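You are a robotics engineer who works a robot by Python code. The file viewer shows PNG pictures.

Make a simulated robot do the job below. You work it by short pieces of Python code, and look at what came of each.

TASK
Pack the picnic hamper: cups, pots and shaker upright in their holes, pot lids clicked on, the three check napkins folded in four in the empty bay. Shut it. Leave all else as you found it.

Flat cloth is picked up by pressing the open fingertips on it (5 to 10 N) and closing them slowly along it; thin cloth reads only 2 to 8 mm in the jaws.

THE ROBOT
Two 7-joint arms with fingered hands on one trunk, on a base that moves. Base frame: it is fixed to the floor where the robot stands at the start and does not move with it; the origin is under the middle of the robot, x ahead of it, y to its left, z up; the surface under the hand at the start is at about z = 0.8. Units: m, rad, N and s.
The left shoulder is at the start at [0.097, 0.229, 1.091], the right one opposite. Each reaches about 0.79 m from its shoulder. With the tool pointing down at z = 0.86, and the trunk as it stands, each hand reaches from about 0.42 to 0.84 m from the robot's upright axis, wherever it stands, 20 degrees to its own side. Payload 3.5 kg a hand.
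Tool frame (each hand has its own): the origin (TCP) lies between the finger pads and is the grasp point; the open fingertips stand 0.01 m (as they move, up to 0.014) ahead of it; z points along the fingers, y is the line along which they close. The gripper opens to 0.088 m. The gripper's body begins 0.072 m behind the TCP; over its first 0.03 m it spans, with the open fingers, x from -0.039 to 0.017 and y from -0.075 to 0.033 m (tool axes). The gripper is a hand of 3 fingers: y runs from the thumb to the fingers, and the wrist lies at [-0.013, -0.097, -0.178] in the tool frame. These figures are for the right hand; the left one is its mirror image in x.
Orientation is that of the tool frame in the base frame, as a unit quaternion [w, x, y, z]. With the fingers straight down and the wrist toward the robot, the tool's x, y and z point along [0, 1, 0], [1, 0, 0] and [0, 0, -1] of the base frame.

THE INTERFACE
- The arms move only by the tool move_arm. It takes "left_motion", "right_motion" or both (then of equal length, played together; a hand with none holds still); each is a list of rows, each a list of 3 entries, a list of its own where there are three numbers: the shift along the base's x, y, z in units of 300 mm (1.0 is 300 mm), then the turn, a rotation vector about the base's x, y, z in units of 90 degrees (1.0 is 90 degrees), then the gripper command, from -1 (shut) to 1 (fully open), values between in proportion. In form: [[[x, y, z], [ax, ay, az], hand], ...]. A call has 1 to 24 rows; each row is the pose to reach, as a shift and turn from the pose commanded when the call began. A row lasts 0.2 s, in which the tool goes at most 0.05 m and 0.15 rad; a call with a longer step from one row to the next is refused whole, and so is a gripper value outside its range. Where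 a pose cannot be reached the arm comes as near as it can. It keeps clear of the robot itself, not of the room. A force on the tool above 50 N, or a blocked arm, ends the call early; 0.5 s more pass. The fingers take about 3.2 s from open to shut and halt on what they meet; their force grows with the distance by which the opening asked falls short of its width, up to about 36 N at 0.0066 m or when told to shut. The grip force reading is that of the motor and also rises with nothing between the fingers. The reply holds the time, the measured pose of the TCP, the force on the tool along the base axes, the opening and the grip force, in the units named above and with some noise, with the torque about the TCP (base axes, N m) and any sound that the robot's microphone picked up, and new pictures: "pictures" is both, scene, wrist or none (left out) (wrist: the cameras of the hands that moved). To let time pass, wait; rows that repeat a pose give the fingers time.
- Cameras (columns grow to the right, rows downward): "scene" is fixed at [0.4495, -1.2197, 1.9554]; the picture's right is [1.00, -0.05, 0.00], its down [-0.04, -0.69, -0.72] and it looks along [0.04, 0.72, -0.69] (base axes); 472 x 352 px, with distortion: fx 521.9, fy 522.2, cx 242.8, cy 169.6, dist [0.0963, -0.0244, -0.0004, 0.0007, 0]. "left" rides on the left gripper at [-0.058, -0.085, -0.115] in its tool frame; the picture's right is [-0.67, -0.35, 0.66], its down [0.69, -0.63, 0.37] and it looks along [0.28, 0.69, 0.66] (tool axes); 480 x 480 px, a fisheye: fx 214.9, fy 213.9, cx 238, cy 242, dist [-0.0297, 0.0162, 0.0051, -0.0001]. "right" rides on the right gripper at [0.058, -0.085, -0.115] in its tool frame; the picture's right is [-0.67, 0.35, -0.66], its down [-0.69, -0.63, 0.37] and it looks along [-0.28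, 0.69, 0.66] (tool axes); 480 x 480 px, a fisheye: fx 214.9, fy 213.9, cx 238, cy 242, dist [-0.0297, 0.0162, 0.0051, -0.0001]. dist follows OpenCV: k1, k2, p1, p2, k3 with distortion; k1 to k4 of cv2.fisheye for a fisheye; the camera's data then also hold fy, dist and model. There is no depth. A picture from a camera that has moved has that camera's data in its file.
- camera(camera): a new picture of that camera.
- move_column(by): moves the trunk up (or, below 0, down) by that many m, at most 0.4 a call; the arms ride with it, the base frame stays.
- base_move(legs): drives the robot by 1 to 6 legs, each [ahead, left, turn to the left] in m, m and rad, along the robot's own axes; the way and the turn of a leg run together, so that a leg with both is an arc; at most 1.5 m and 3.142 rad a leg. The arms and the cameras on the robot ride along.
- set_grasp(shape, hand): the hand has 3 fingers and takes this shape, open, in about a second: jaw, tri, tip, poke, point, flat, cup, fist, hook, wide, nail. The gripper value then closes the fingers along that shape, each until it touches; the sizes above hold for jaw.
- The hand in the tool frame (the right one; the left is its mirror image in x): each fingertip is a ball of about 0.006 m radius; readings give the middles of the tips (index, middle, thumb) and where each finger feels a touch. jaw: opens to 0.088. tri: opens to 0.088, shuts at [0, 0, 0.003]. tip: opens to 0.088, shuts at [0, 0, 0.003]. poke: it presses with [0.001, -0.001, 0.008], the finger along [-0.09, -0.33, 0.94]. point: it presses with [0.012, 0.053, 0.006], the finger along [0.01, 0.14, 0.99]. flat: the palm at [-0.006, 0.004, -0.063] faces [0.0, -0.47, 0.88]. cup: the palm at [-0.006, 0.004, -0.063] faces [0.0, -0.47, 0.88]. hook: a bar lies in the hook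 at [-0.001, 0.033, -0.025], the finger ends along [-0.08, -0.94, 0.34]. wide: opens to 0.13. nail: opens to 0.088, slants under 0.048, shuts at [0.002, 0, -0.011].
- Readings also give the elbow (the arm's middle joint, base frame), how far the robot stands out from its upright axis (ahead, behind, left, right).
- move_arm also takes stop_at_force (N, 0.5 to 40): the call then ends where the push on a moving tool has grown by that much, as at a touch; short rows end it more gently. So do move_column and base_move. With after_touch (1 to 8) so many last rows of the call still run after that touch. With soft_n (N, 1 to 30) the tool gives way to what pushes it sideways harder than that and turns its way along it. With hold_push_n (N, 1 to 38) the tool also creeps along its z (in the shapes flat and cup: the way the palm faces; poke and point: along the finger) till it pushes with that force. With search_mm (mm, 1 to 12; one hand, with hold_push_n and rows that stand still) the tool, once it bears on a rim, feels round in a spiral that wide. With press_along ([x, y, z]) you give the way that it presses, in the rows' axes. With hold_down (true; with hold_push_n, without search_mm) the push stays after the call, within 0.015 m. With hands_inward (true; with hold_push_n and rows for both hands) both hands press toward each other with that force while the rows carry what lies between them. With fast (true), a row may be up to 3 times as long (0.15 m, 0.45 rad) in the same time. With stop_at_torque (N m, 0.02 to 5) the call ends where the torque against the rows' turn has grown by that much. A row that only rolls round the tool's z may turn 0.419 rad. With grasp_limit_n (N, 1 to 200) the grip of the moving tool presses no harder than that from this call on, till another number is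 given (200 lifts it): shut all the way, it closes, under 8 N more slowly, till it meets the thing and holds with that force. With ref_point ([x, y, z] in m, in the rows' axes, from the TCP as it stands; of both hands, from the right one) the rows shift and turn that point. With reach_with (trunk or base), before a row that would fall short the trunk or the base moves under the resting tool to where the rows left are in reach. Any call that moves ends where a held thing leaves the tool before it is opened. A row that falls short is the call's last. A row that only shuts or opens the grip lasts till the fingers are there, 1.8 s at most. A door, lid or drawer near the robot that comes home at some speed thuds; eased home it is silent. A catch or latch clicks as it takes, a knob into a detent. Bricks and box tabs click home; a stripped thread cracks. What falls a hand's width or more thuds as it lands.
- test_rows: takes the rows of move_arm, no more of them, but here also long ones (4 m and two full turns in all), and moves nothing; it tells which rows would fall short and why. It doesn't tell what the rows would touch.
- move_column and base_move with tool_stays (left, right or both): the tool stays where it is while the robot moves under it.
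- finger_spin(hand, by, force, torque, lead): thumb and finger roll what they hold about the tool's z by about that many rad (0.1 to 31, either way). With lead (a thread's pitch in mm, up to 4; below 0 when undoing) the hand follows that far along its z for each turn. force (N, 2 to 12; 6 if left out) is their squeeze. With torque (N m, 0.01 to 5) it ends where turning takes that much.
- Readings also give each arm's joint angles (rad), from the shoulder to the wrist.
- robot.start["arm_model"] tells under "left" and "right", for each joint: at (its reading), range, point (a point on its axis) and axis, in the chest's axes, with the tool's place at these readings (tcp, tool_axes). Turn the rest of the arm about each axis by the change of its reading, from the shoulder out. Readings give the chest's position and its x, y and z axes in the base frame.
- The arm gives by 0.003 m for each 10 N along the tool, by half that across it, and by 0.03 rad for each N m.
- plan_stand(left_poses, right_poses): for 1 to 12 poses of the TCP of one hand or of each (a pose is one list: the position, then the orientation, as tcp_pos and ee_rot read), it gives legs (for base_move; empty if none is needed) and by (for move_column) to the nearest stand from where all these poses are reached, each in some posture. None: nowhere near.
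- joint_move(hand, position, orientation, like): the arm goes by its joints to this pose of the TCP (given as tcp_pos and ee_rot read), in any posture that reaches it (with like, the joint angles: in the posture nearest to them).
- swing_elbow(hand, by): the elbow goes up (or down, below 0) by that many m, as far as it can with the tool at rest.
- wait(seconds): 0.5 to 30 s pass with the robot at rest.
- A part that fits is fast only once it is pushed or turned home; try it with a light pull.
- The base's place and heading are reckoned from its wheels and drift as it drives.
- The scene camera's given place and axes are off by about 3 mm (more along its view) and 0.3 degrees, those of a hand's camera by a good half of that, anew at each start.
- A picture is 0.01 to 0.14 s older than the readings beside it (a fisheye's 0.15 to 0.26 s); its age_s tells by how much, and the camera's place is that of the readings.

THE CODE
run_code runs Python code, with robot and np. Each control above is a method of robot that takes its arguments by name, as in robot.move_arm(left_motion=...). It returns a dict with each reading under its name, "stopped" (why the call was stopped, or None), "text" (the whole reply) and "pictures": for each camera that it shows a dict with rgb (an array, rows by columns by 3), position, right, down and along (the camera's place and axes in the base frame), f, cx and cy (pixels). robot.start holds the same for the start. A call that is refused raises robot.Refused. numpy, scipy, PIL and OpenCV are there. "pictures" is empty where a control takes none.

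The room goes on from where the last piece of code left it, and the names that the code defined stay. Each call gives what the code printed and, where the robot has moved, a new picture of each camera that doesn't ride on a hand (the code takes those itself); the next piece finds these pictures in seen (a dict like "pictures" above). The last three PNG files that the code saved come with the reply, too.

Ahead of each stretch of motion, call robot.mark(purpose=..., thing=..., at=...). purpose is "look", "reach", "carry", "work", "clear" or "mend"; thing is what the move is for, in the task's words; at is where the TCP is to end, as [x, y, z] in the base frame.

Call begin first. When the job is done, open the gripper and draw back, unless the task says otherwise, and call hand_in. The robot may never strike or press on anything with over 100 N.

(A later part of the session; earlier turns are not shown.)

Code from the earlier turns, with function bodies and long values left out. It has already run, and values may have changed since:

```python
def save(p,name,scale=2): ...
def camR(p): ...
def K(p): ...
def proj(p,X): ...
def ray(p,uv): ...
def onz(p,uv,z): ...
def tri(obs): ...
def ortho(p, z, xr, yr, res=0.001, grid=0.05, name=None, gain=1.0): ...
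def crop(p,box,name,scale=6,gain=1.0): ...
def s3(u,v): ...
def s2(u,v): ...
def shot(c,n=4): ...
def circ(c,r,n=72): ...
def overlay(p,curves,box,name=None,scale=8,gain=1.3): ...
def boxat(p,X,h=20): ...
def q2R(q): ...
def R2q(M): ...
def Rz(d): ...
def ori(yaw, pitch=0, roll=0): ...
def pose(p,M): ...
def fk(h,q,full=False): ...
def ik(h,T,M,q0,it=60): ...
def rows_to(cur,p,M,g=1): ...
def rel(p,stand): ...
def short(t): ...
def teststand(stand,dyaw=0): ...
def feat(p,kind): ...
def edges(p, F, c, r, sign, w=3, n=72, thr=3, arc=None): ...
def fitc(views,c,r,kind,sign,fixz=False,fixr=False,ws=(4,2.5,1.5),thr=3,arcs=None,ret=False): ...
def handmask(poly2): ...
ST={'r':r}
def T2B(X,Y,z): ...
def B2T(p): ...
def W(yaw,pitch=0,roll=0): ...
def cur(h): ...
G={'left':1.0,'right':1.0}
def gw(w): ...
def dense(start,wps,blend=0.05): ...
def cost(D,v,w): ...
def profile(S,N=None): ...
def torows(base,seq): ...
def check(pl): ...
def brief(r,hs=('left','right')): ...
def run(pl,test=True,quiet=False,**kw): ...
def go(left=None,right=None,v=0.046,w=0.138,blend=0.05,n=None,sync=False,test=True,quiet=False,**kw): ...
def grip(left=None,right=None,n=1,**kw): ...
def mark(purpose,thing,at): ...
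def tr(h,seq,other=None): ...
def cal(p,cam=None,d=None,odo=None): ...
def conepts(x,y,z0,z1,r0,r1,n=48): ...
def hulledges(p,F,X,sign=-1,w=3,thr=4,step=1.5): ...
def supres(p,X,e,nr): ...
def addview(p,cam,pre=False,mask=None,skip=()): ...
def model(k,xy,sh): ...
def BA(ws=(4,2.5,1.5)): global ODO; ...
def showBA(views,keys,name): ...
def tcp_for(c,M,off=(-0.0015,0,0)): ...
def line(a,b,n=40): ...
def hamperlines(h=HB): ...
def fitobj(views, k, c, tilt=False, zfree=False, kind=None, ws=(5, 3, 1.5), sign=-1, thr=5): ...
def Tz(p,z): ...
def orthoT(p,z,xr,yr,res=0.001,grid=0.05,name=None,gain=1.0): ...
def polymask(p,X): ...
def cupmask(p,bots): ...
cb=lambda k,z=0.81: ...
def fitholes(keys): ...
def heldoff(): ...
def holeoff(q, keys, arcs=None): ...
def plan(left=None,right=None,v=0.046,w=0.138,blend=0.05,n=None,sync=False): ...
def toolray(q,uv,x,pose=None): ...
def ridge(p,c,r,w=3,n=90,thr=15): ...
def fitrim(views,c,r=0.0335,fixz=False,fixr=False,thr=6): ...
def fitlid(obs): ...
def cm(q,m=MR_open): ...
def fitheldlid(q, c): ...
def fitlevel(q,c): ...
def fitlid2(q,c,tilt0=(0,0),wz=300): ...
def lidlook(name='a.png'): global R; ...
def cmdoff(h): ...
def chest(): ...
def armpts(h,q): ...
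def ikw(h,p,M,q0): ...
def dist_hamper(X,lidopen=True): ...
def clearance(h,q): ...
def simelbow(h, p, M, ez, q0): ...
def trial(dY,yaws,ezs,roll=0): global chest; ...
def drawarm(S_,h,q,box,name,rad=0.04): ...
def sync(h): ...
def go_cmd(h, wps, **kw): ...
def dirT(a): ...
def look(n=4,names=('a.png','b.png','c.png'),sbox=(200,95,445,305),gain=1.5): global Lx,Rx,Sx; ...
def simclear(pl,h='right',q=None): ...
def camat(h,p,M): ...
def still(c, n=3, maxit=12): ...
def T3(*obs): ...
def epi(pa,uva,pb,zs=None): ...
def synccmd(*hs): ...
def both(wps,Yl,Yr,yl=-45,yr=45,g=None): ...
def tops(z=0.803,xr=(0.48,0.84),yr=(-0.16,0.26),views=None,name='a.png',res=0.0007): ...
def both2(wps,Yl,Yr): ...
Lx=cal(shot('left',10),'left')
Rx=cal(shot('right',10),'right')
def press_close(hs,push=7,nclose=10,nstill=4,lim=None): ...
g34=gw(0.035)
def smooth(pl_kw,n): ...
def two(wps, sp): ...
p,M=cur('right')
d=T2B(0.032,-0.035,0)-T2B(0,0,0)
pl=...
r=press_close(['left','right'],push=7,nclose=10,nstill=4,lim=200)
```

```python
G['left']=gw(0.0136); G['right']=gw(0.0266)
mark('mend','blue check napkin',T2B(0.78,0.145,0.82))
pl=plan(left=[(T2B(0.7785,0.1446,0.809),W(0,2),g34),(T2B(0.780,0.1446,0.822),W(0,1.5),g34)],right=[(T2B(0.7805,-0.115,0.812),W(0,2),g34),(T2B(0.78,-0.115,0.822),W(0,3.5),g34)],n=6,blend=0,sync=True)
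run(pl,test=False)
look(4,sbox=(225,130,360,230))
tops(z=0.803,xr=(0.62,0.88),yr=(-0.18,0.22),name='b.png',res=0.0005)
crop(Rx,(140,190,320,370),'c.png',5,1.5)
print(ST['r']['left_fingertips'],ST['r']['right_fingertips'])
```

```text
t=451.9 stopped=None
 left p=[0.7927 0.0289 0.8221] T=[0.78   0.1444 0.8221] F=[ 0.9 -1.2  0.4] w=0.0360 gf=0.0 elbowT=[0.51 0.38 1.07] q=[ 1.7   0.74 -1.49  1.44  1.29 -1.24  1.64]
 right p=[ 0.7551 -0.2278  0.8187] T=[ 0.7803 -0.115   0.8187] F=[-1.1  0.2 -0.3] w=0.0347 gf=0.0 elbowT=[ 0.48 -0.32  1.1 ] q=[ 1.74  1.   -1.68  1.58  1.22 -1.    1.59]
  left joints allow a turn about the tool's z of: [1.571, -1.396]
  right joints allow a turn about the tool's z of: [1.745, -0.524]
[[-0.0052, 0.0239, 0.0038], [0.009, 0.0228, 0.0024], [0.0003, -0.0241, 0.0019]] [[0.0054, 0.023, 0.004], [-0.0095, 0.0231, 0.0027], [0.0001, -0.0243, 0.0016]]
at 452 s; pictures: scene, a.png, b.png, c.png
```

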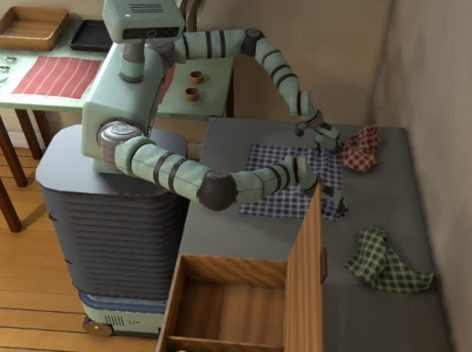

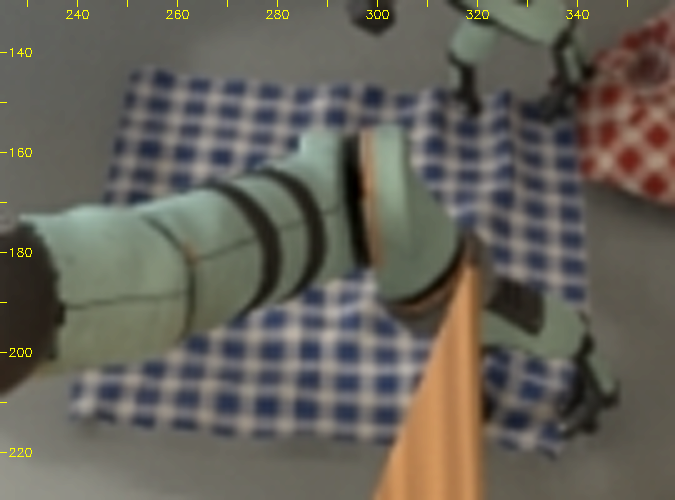

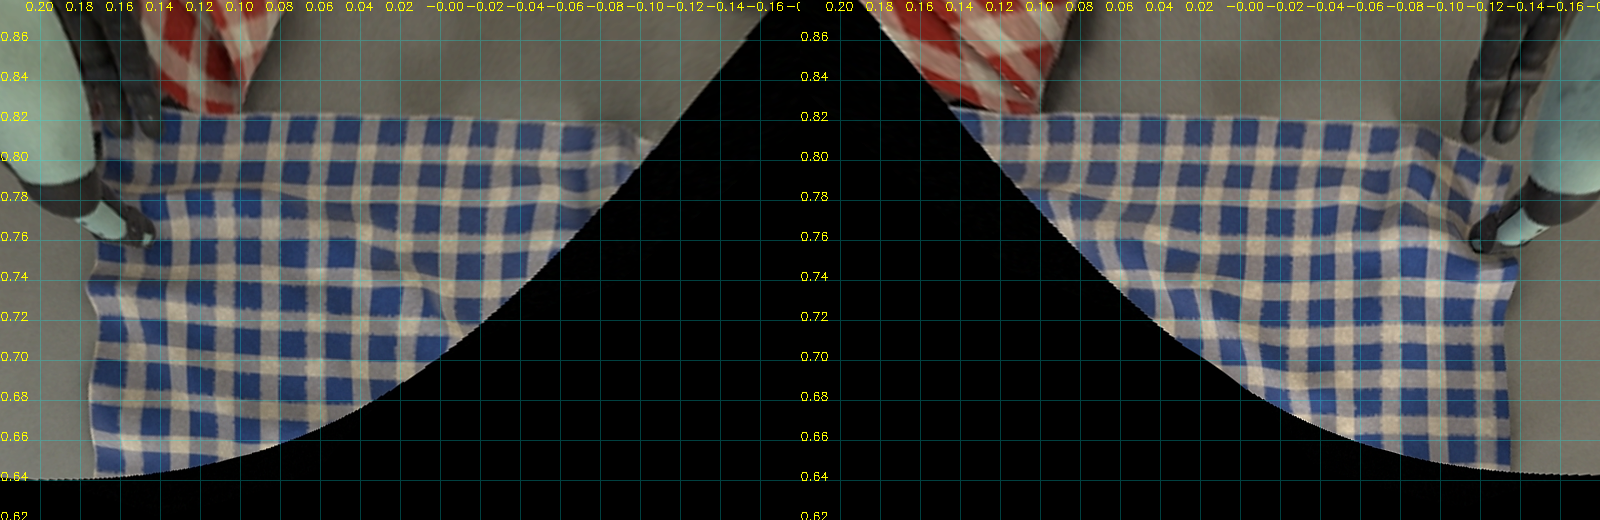

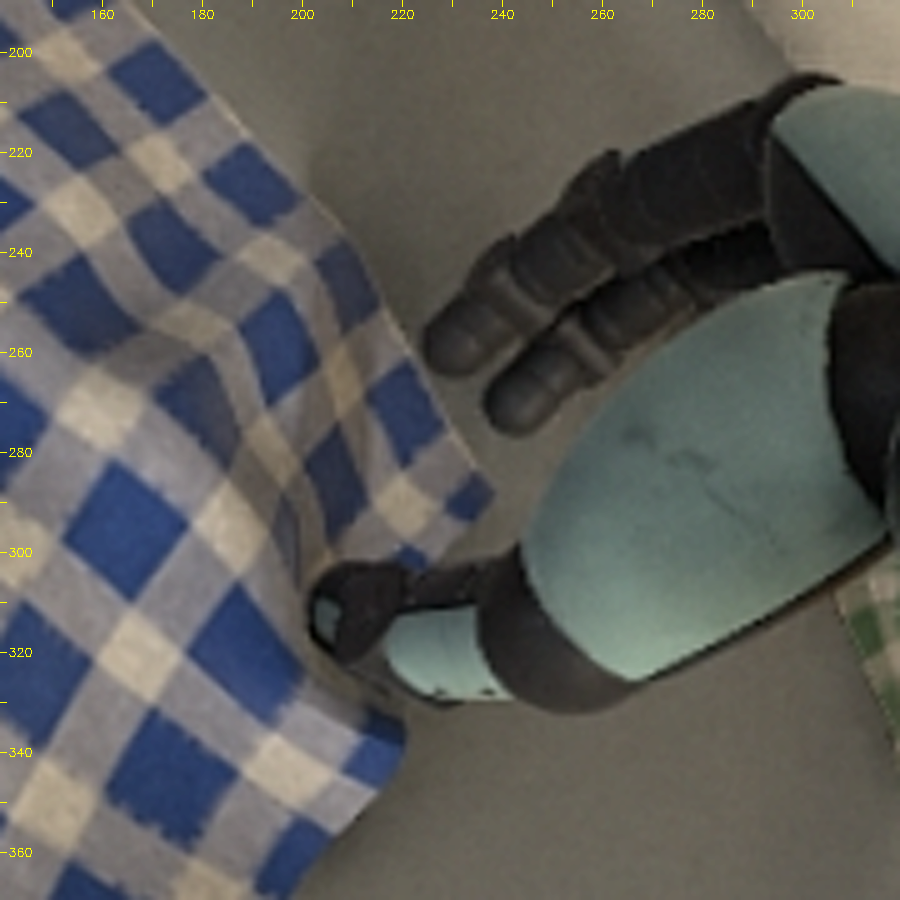

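```python
def pinch(hs,still_side,push=9,nclose=10,nstill=5,lim=200):
    # close along the cloth while one side ('thumb' or 'fingers') keeps its place
    pl={}
    for h in hs:
        p,M=cur(h); g0=G[h]; w=ST['r'][h+'_width']; y=M[:,1].copy(); y[2]=0; y/=np.linalg.norm(y)
        s={'thumb':-1,'fingers':1,'mid':0}[still_side[h] if isinstance(still_side,dict) else still_side]
        d=s*y*w/2
        pl[h]=[(p,M,g0)]*nstill+[(p+d*(i+1)/nclose,M,g0+(-1-g0)*(i+1)/nclose) for i in range(nclose)]+[(p+d,M,-1)]*2
    r=run(pl,test=False,hold_push_n=push,grasp_limit_n=lim)
    for h in hs: print(h,r[h+'_fingertips'])
    return r
go(left=[(T2B(0.793,0.14,0.819),W(0,2)),(T2B(0.793,0.14,0.8125),W(0,2))],right=[(T2B(0.776,-0.113,0.818),W(0,3)),(T2B(0.776,-0.113,0.8125),W(0,3))],n=3,test=False,blend=0.004)
mark('work','blue check napkin',T2B(0.57,0.145,0.862))
r=pinch(['left','right'],'thumb')
look(4,names=(None,None,None))
tops(z=0.803,xr=(0.62,0.88),yr=(-0.18,0.22),name='a.png',res=0.0005)
crop(Lx,(160,190,340,370),'b.png',5,1.5)
crop(Rx,(140,190,320,370),'c.png',5,1.5)
```

```text
t=453.0 stopped=None
 left p=[0.8051 0.0224 0.812 ] T=[0.7932 0.1398 0.812 ] F=[ 0.5 -0.8  1.8] w=0.0360 gf=0.1 elbowT=[0.51 0.37 1.06] q=[ 1.68  0.69 -1.49  1.35  1.26 -1.21  1.61]
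 right p=[ 0.7506 -0.2249  0.8128] T=[ 0.7754 -0.1128  0.8128] F=[-0.6 -0.1  0.2] w=0.0347 gf=0.2 elbowT=[ 0.48 -0.32  1.1 ] q=[ 1.73  0.99 -1.68  1.6   1.2  -1.02  1.62]
  left joints allow a turn about the tool's z of: [1.571, -1.222]
  right joints allow a turn about the tool's z of: [1.745, -0.524]
t=456.6 stopped=stopped in row 16 (right hand): the held thing left the tool; the commanded pose is now the measured one
 left p=[0.79   0.0247 0.8094] T=[0.7779 0.1398 0.8094] F=[ 1.7 -0.5  3.2] w=0.0038 gf=35.1 elbowT=[0.51 0.38 1.06] q=[ 1.67  0.72 -1.5   1.44  1.23 -1.25  1.69]
 right p=[ 0.7358 -0.2221  0.8097] T=[ 0.7604 -0.1122  0.8097] F=[-0.5  0.7  6.5] w=0.0000 gf=0.0 elbowT=[ 0.48 -0.33  1.09] q=[ 1.72  1.02 -1.67  1.66  1.15 -1.05  1.69]
  left joints allow a turn about the tool's z of: [1.745, -1.396]
  right joints allow a turn about the tool's z of: [1.745, -0.524]
  stopped in row 16 (right hand): the held thing left the tool; the commanded pose is now the measured one
left [[-0.0061, 0.0085, 0.002], [0.0081, 0.002, -0.0001], [-0.0022, 0.0011, -0.0014]]
right [[0.0049, 0.0115, 0.0031], [-0.0089, 0.0043, 0.0034], [0.0001, 0.0007, 0.0021]]
at 462 s; pictures: scene, a.png, b.png, c.png
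```

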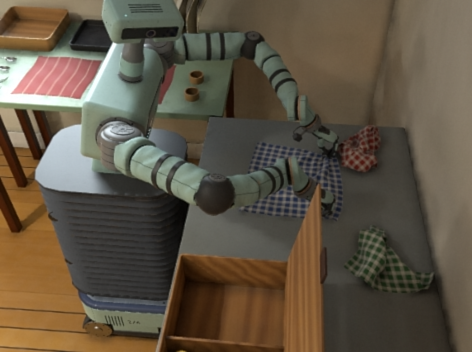

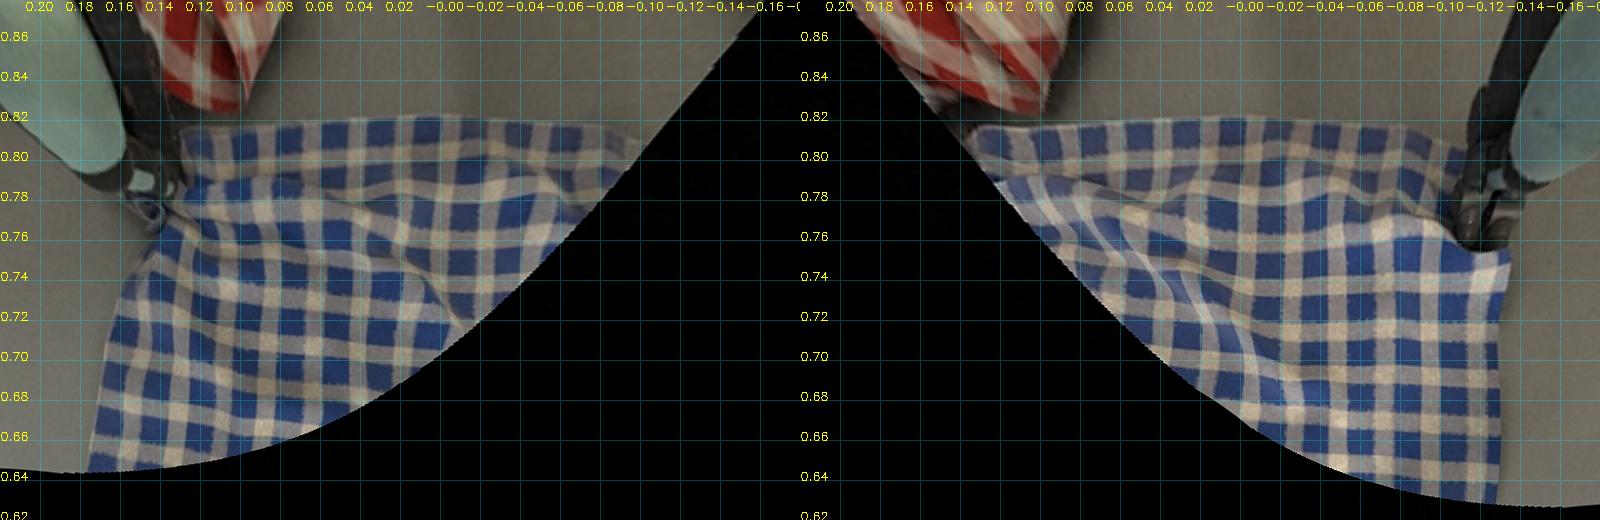

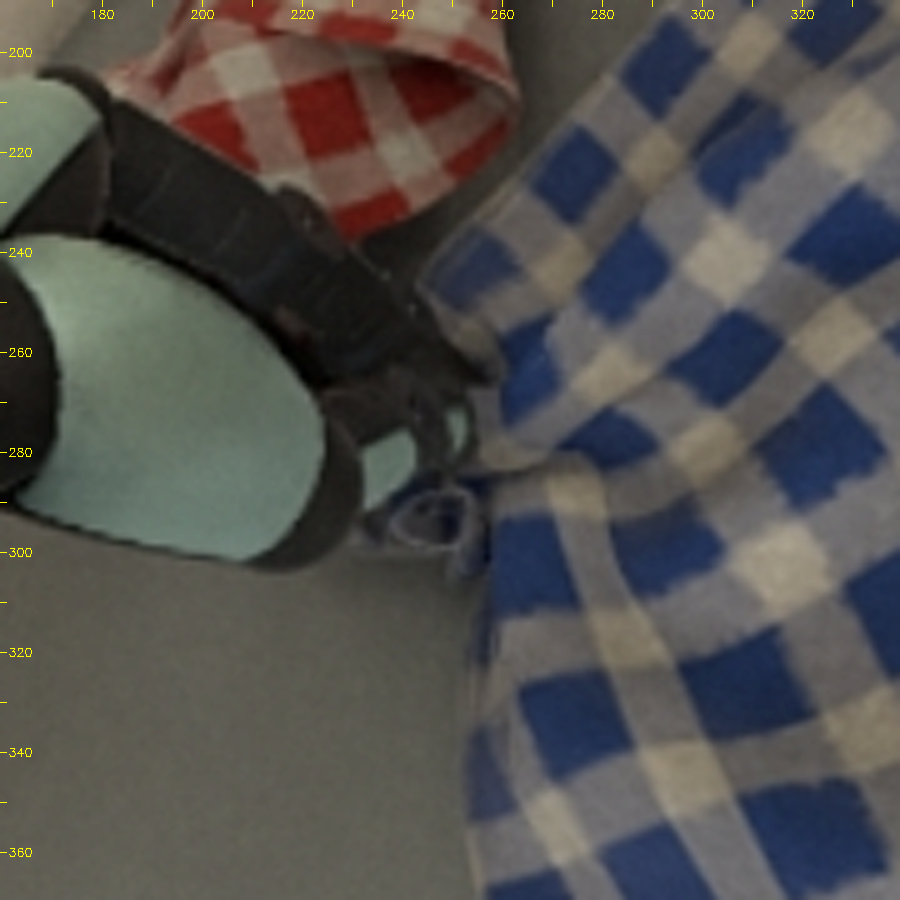

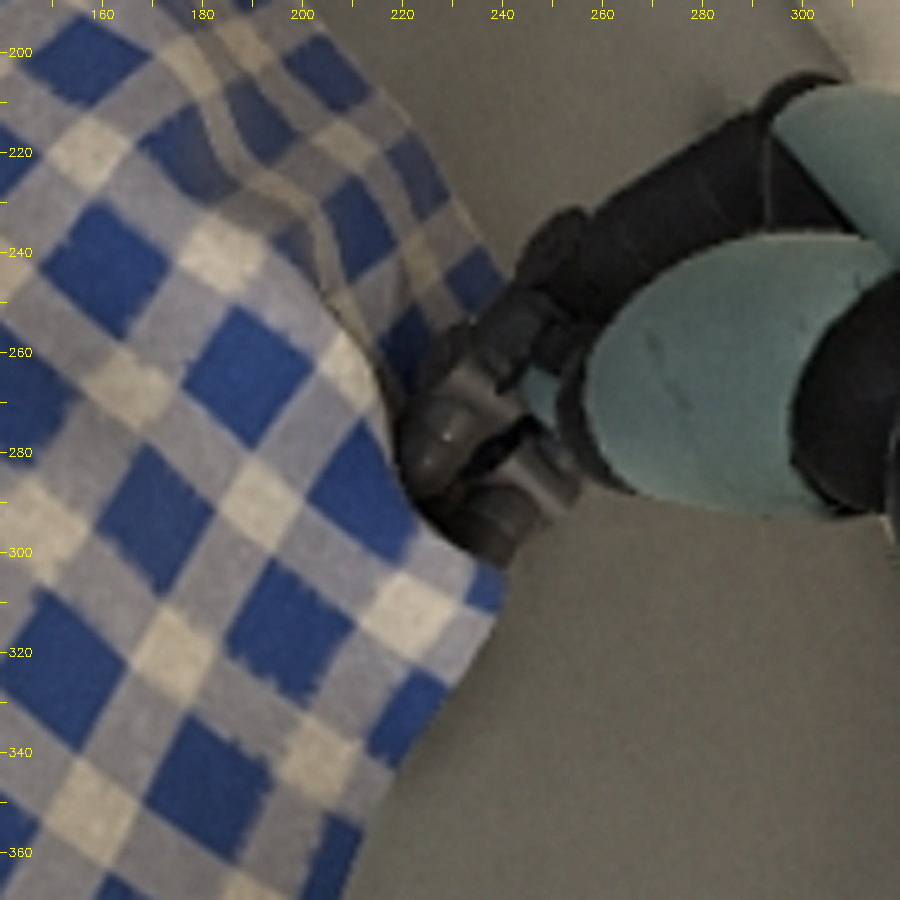

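```python
G['left']=-1.0; G['right']=-1.0
Sx=cal(shot('scene',8),'scene')
crop(Sx,(225,130,360,230),'a.png',8,1.6)
print([B2T(onz(Sx,uv,0.803)).round(3) for uv in [(257,141),(243,212)]])
print(cmdoff('left'),cmdoff('right'))
```

```text
[array([0.549, 0.194, 0.803]), array([ 0.53 , -0.126,  0.803])]
[ 0.00117864 -0.00041647 -0.00306842] [-0.00221579 -0.00010081  0.0041392 ]
at 468 s; pictures: scene, a.png
```

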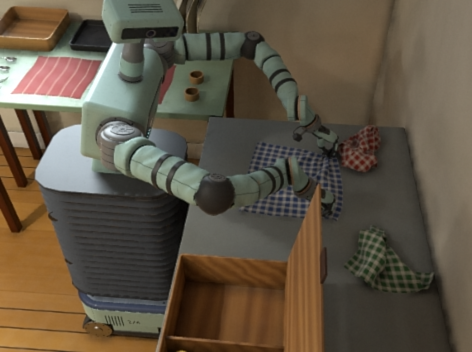

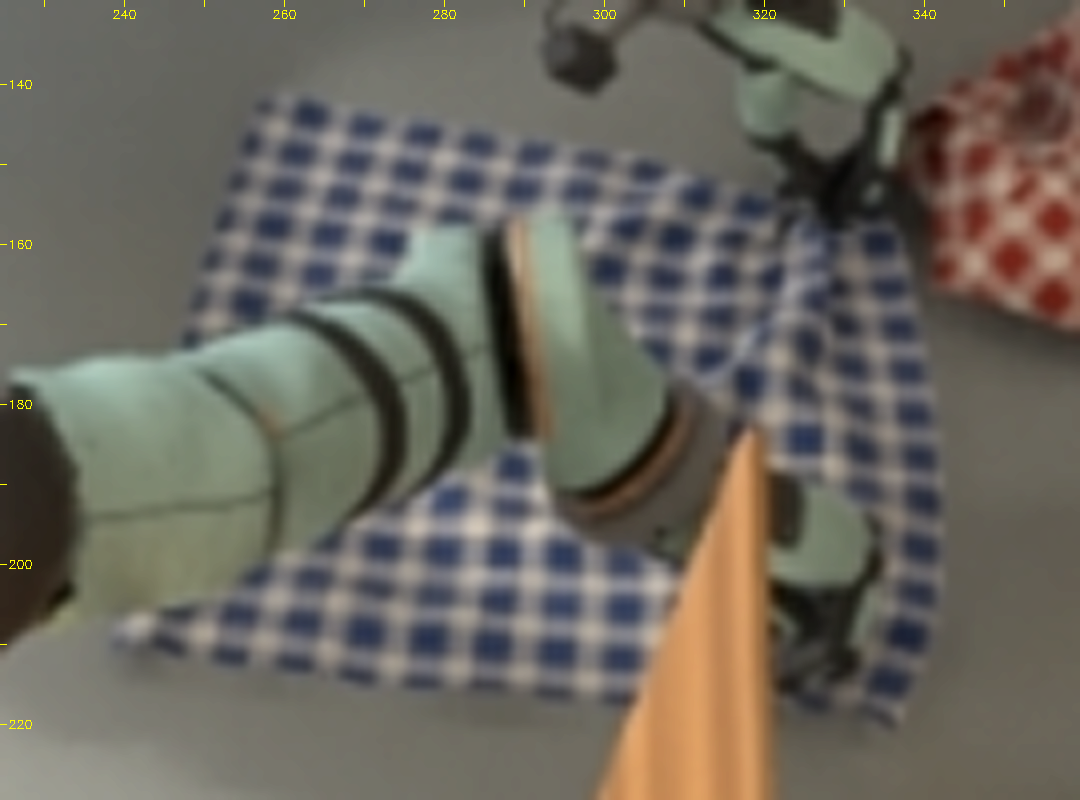

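```python
ST['r']=robot.wait(seconds=0.5); print(ST['r']['right_fingertips'],ST['r']['right_width'])
synccmd('left','right')
mark('mend','blue check napkin',T2B(0.57,0.175,0.83))
pl=plan(left=[(T2B(0.778,0.14,0.814),W(0,2),gw(0.02)),(T2B(0.775,0.14,0.85),W(0,2),g34),(T2B(0.59,0.172,0.86),W(-30,2),g34),(T2B(0.572,0.175,0.83),W(-32,2),g34)],
        right=[(T2B(0.76,-0.112,0.826),W(0,3),gw(0.02)),(T2B(0.755,-0.112,0.85),W(0,3),g34),(T2B(0.56,-0.10,0.86),W(28,3),g34),(T2B(0.541,-0.102,0.83),W(30,3),g34)],blend=0.02)
pl={h:[pl[h][0]]*0+pl[h] for h in pl}
print(len(pl['left']),check(pl),simclear(pl))
# let the left hand open before it rises
p0,M0=cur('left'); pr,Mr=cur('right')
pre={'left':[(p0+[0,0,0.003],M0,gw(0.012)),(p0+[0,0,0.005],M0,gw(0.02))],'right':[(pr+[0,0,0.006],Mr,gw(0.012)),(pr+[0,0,0.012],Mr,gw(0.02))]}
pl={h:pre[h]+[(p,M,max(g,gw(0.026))) for p,M,g in pl[h]] for h in pl}
run(pl)
look(4,sbox=(225,130,360,230))
tops(z=0.803,xr=(0.48,0.68),yr=(-0.17,0.23),name='b.png',res=0.0005)
crop(Rx,(140,190,320,370),'c.png',5,1.5)
print(ST['r']['left_fingertips'],ST['r']['right_fingertips'])
```

```text
[[0.0051, -0.0022, -0.0015], [-0.0079, -0.0099, -0.004], [-0.0011, 0.0224, -0.0086]] 0.0
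8 [] ((0.111, 'fore'), array([ 1.67,  1.46, -1.71,  2.49,  0.88, -0.97,  1.57]))
t=475.2 stopped=None
 left p=[0.591  0.0894 0.8305] T=[0.5716 0.1748 0.8305] F=[0.4 0.4 1.3] w=0.0333 gf=0.1 elbowT=[0.43 0.51 1.08] q=[ 1.55  1.23 -1.46  2.34  1.08 -1.14  1.5 ]
 right p=[ 0.5203 -0.1799  0.8301] T=[ 0.541  -0.102   0.8301] F=[0.3 1.2 0.4] w=0.0339 gf=0.0 elbowT=[ 0.39 -0.42  1.12] q=[ 1.64  1.46 -1.67  2.5   0.9  -1.    1.57]
  left joints allow a turn about the tool's z of: [0.524, -1.047]
  right joints allow a turn about the tool's z of: [0.0, -0.349]
[[-0.0043, 0.0236, 0.0031], [0.0093, 0.0228, 0.0037], [-0.0002, -0.0251, 0.0025]] [[0.0046, 0.0238, 0.003], [-0.0085, 0.0241, 0.0042], [0.0003, -0.0244, 0.0035]]
at 475 s; pictures: scene, a.png, b.png, c.png
```

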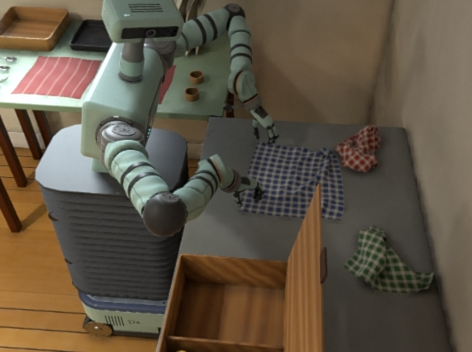

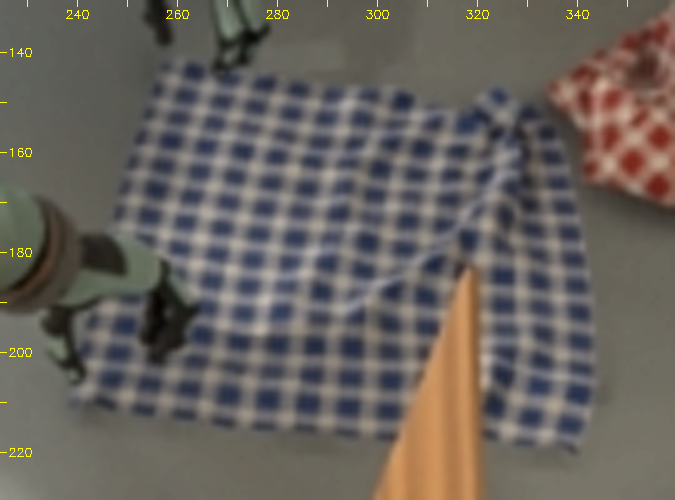

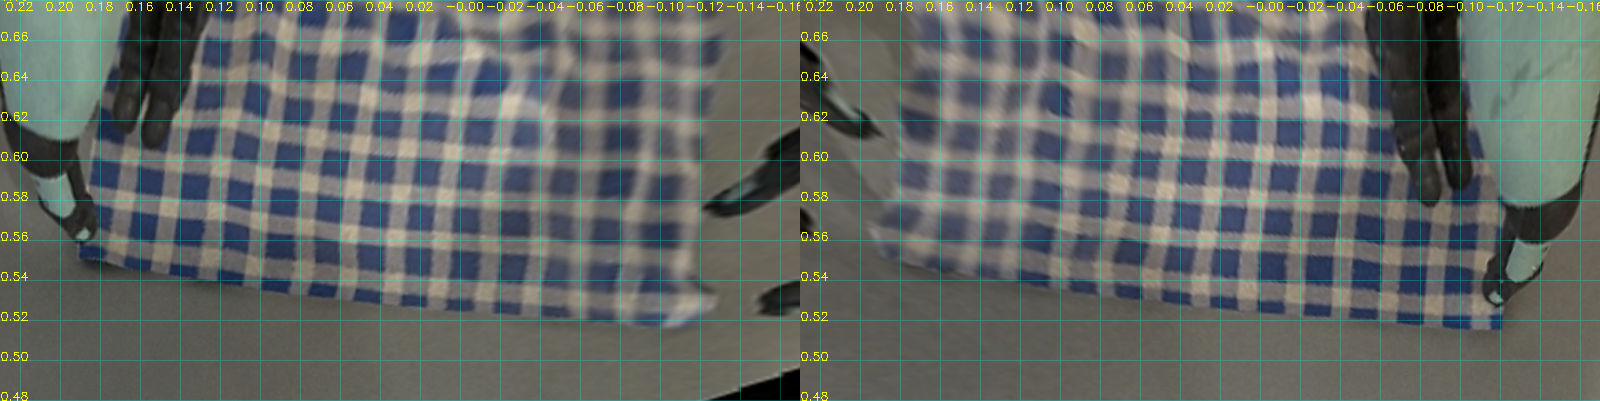

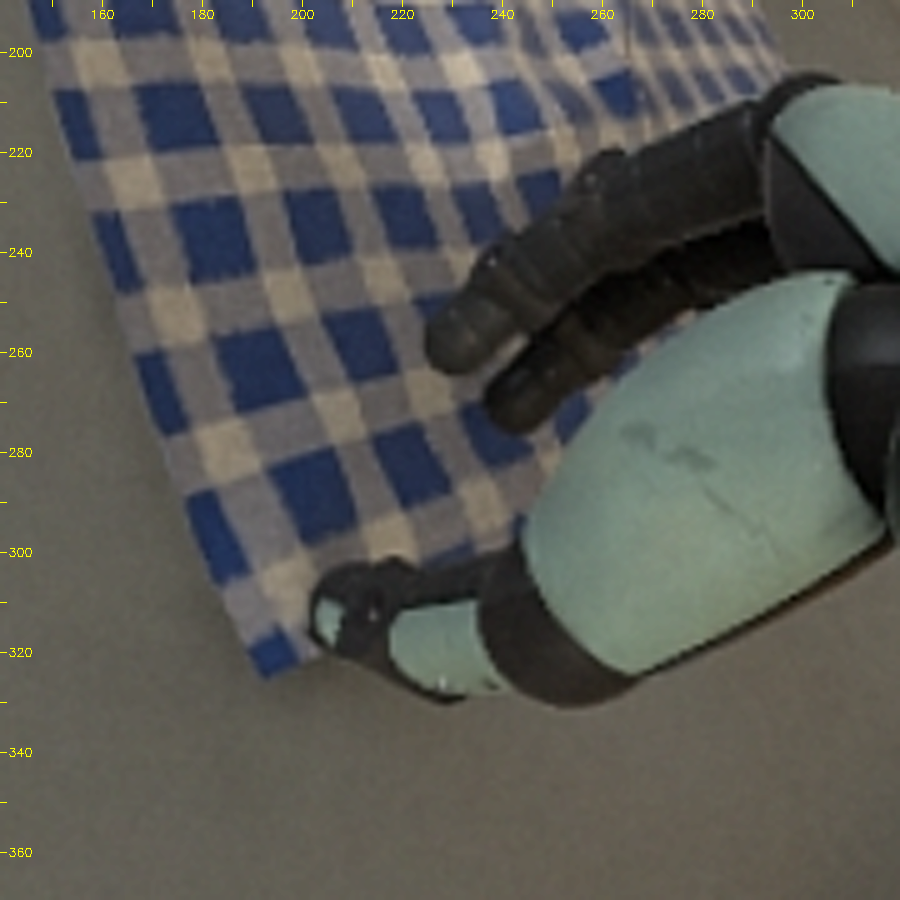

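```python
go(left=[(T2B(0.574,0.170,0.822),W(-36,2)),(T2B(0.574,0.170,0.8135),W(-36,2))],right=[(T2B(0.542,-0.102,0.822),W(32,2)),(T2B(0.542,-0.102,0.8135),W(32,2))],n=2,test=False,blend=0.004)
mark('work','blue check napkin',T2B(0.56,0.165,1.10))
r=pinch(['left','right'],'mid',push=7,nstill=4)
look(3,names=(None,None,None))
tops(z=0.803,xr=(0.48,0.68),yr=(-0.17,0.23),name='a.png',res=0.0005)
crop(Lx,(160,190,340,370),'b.png',5,1.5)
crop(Rx,(140,190,320,370),'c.png',5,1.5)
```

```text
t=476.1 stopped=None
 left p=[0.592  0.0849 0.8132] T=[0.5732 0.1705 0.8132] F=[-0.3  0.9  1.2] w=0.0333 gf=0.0 elbowT=[0.43 0.51 1.07] q=[ 1.51  1.2  -1.47  2.31  1.04 -1.07  1.41]
 right p=[ 0.522  -0.1804  0.8131] T=[ 0.5428 -0.1022  0.8131] F=[-0.4 -0.4  1.3] w=0.0339 gf=0.1 elbowT=[ 0.39 -0.42  1.11] q=[ 1.6   1.43 -1.68  2.47  0.86 -0.96  1.52]
  left joints allow a turn about the tool's z of: [0.524, -1.047]
  right joints allow a turn about the tool's z of: [0.873, -0.349]
t=478.1 stopped=stopped in row 6 (right hand): the held thing left the tool; the commanded pose is now the measured one
 left p=[0.5923 0.0844 0.8102] T=[0.5736 0.17   0.8102] F=[ 0.9 -0.6  2.1] w=0.0157 gf=19.3 elbowT=[0.44 0.51 1.07] q=[ 1.5   1.19 -1.47  2.3   1.03 -1.06  1.41]
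 right p=[ 0.5223 -0.1794  0.8104] T=[ 0.5429 -0.1012  0.8104] F=[0.4 0.2 6.8] w=0.0259 gf=0.1 elbowT=[ 0.39 -0.42  1.11] q=[ 1.59  1.43 -1.68  2.46  0.85 -0.96  1.52]
  left_mean force: [0.31, 0.36, 4.99]
  right_mean force: [-0.4, -0.52, 3.3]
  left joints allow a turn about the tool's z of: [0.524, -1.047]
  right joints allow a turn about the tool's z of: [0.873, -0.349]
  stopped in row 6 (right hand): the held thing left the tool; the commanded pose is now the measured one
left [[-0.005, 0.0082, 0.0007], [0.0094, 0.0073, 0.0], [-0.0017, -0.0002, -0.0029]]
right [[0.005, 0.02, 0.0031], [-0.0087, 0.0201, 0.0034], [0.0, -0.017, 0.0019]]
at 479 s; pictures: scene, a.png, b.png, c.png
```

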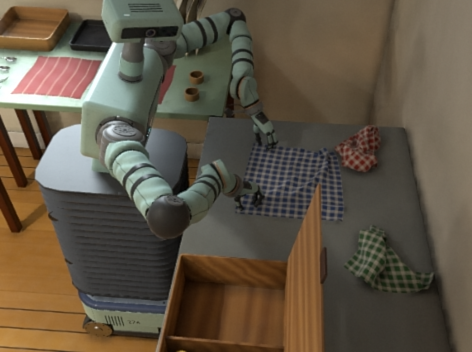

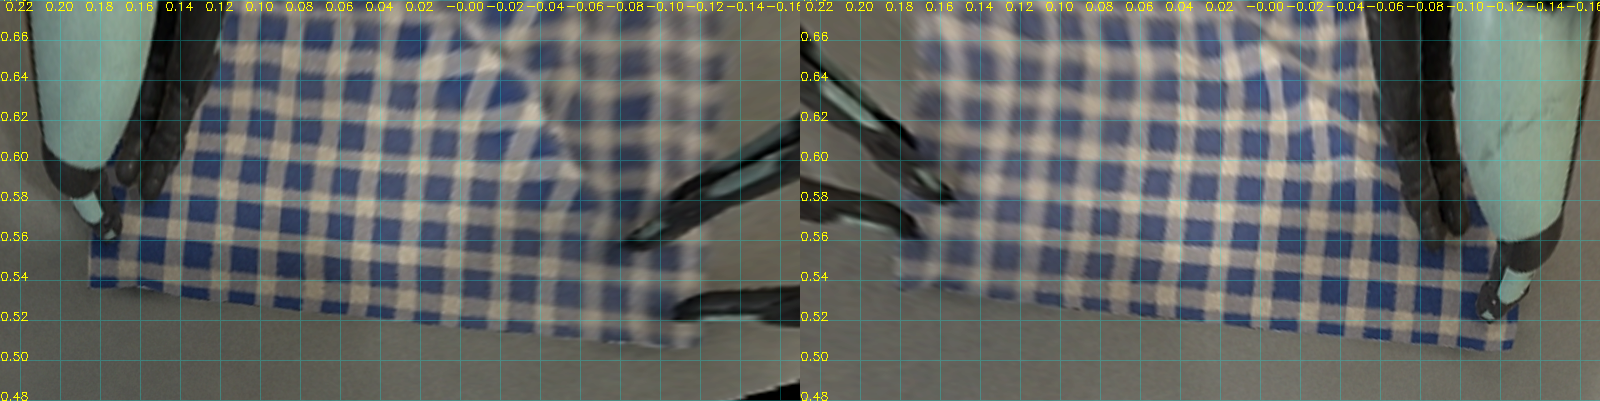

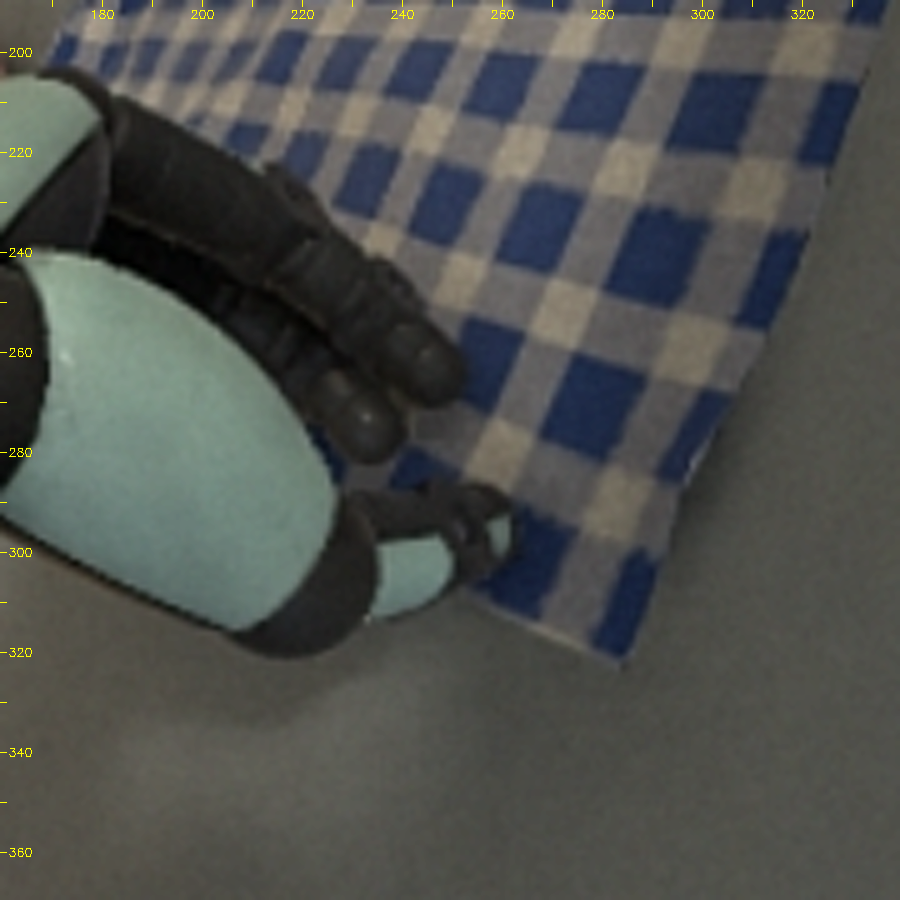

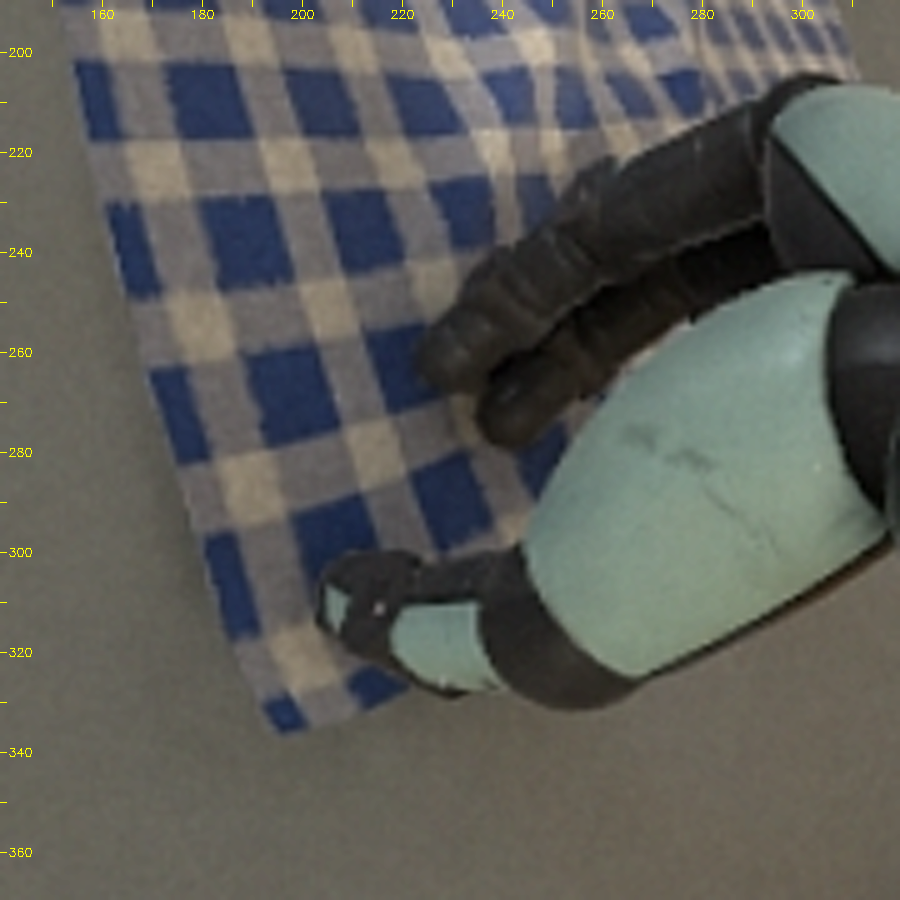

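```python
G['left']=gw(0.008); G['right']=gw(0.0259)
synccmd('left','right')
mark('mend','blue check napkin',T2B(0.563,0.164,0.813))
g40=gw(0.04)
pl=plan(left=[(T2B(0.5736,0.170,0.821),W(-36,3),gw(0.016)),(T2B(0.564,0.165,0.822),W(-38,5),g40)],right=[(T2B(0.5429,-0.101,0.821),W(34,3),gw(0.03)),(T2B(0.529,-0.104,0.822),W(44,5),g40)],n=5,blend=0.003)
print(check(pl)); run(pl)
look(3,names=(None,None,None))
tops(z=0.803,xr=(0.48,0.68),yr=(-0.17,0.23),name='a.png',res=0.0005)
for h in ('left','right'):
    p,M=cur(h); print(h,[B2T(p+M@f).round(4) for f in np.array(ST['r'][h+'_fingertips'])])
```

```text
[]
t=480.5 stopped=None
 left p=[0.581  0.0818 0.826 ] T=[0.5628 0.1658 0.826 ] F=[0.1 0.3 2.1] w=0.0374 gf=0.0 elbowT=[0.43 0.52 1.07] q=[ 1.49  1.23 -1.44  2.37  0.98 -1.05  1.42]
 right p=[ 0.5103 -0.18    0.8222] T=[ 0.5311 -0.1035  0.8222] F=[-0.5  0.8 -1.1] w=0.0371 gf=0.0 elbowT=[ 0.37 -0.43  1.12] q=[ 1.6   1.53 -1.7   2.48  0.83 -0.7   1.21]
  left joints allow a turn about the tool's z of: [0.524, -1.047]
  right joints allow a turn about the tool's z of: [0.175, -0.175]
left [array([0.5797, 0.1465, 0.8254]), array([0.5889, 0.158 , 0.8259]), array([0.5428, 0.1818, 0.8219])]
right [array([ 0.546 , -0.0821,  0.8209]), array([ 0.5568, -0.0923,  0.8203]), array([ 0.5122, -0.1218,  0.8167])]
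at 480 s; pictures: scene, a.png
```

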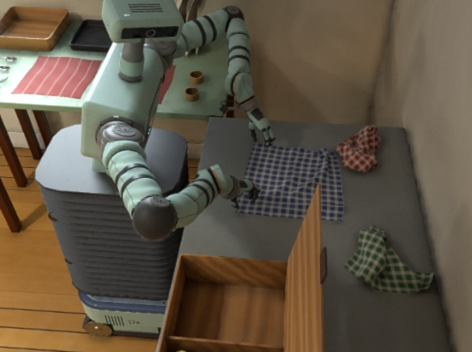

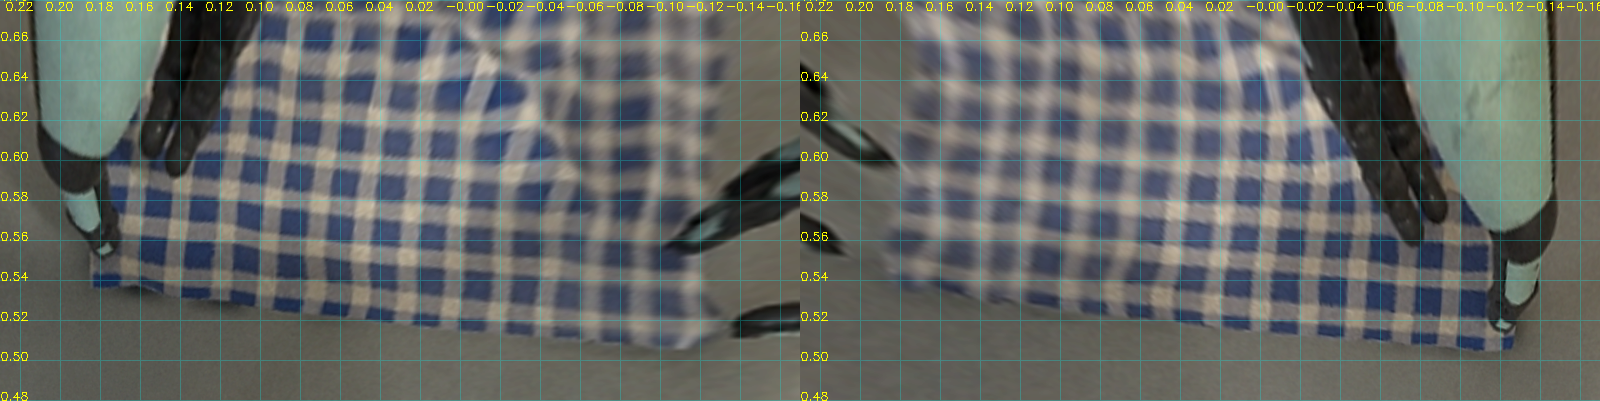

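```python
go(left=[(T2B(0.5635,0.1625,0.8145),W(-38,4.5),gw(0.036))],right=[(T2B(0.531,-0.1035,0.8145),W(44,4.5),gw(0.036))],n=2,test=False)
mark('work','blue check napkin',T2B(0.56,0.165,1.10))
r=pinch(['left','right'],'fingers',push=7,nstill=4)
look(3,names=(None,None,None))
tops(z=0.803,xr=(0.48,0.68),yr=(-0.17,0.23),name='a.png',res=0.0005)
crop(Lx,(160,190,340,370),'b.png',5,1.5)
crop(Rx,(140,190,320,370),'c.png',5,1.5)
```

```text
t=481.4 stopped=None
 left p=[0.5808 0.0783 0.8143] T=[0.5631 0.1623 0.8143] F=[0.5 0.3 2.7] w=0.0353 gf=0.0 elbowT=[0.43 0.51 1.06] q=[ 1.46  1.2  -1.45  2.35  0.94 -1.06  1.43]
 right p=[ 0.5098 -0.1794  0.8148] T=[ 0.5305 -0.103   0.8148] F=[-0.2  0.7  0.1] w=0.0350 gf=0.1 elbowT=[ 0.37 -0.43  1.12] q=[ 1.59  1.51 -1.71  2.46  0.83 -0.7   1.21]
  left joints allow a turn about the tool's z of: [0.524, -1.047]
  right joints allow a turn about the tool's z of: [0.175, -0.175]
t=484.8 stopped=stopped in row 15 (left hand): the held thing left the tool; the commanded pose is now the measured one
 left p=[0.592  0.0665 0.8097] T=[0.5759 0.1523 0.8097] F=[-1.1  0.3  8.7] w=0.0000 gf=0.0 elbowT=[0.44 0.5  1.06] q=[ 1.46  1.15 -1.44  2.29  0.95 -1.05  1.41]
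 right p=[ 0.5222 -0.1699  0.8095] T=[ 0.5414 -0.0918  0.8095] F=[1.3 0.4 4. ] w=0.0010 gf=36.3 elbowT=[ 0.39 -0.42  1.11] q=[ 1.58  1.45 -1.69  2.41  0.83 -0.72  1.23]
  left joints allow a turn about the tool's z of: [0.524, -1.047]
  right joints allow a turn about the tool's z of: [1.222, -0.175]
  stopped in row 15 (left hand): the held thing left the tool; the commanded pose is now the measured one
left [[-0.0047, 0.007, 0.0029], [0.009, 0.005, 0.0026], [0.0003, -0.0001, 0.0018]]
right [[0.0044, 0.008, 0.0032], [-0.0097, -0.0051, -0.0026], [0.0001, 0.0003, -0.0022]]
at 489 s; pictures: scene, a.png, b.png, c.png
```

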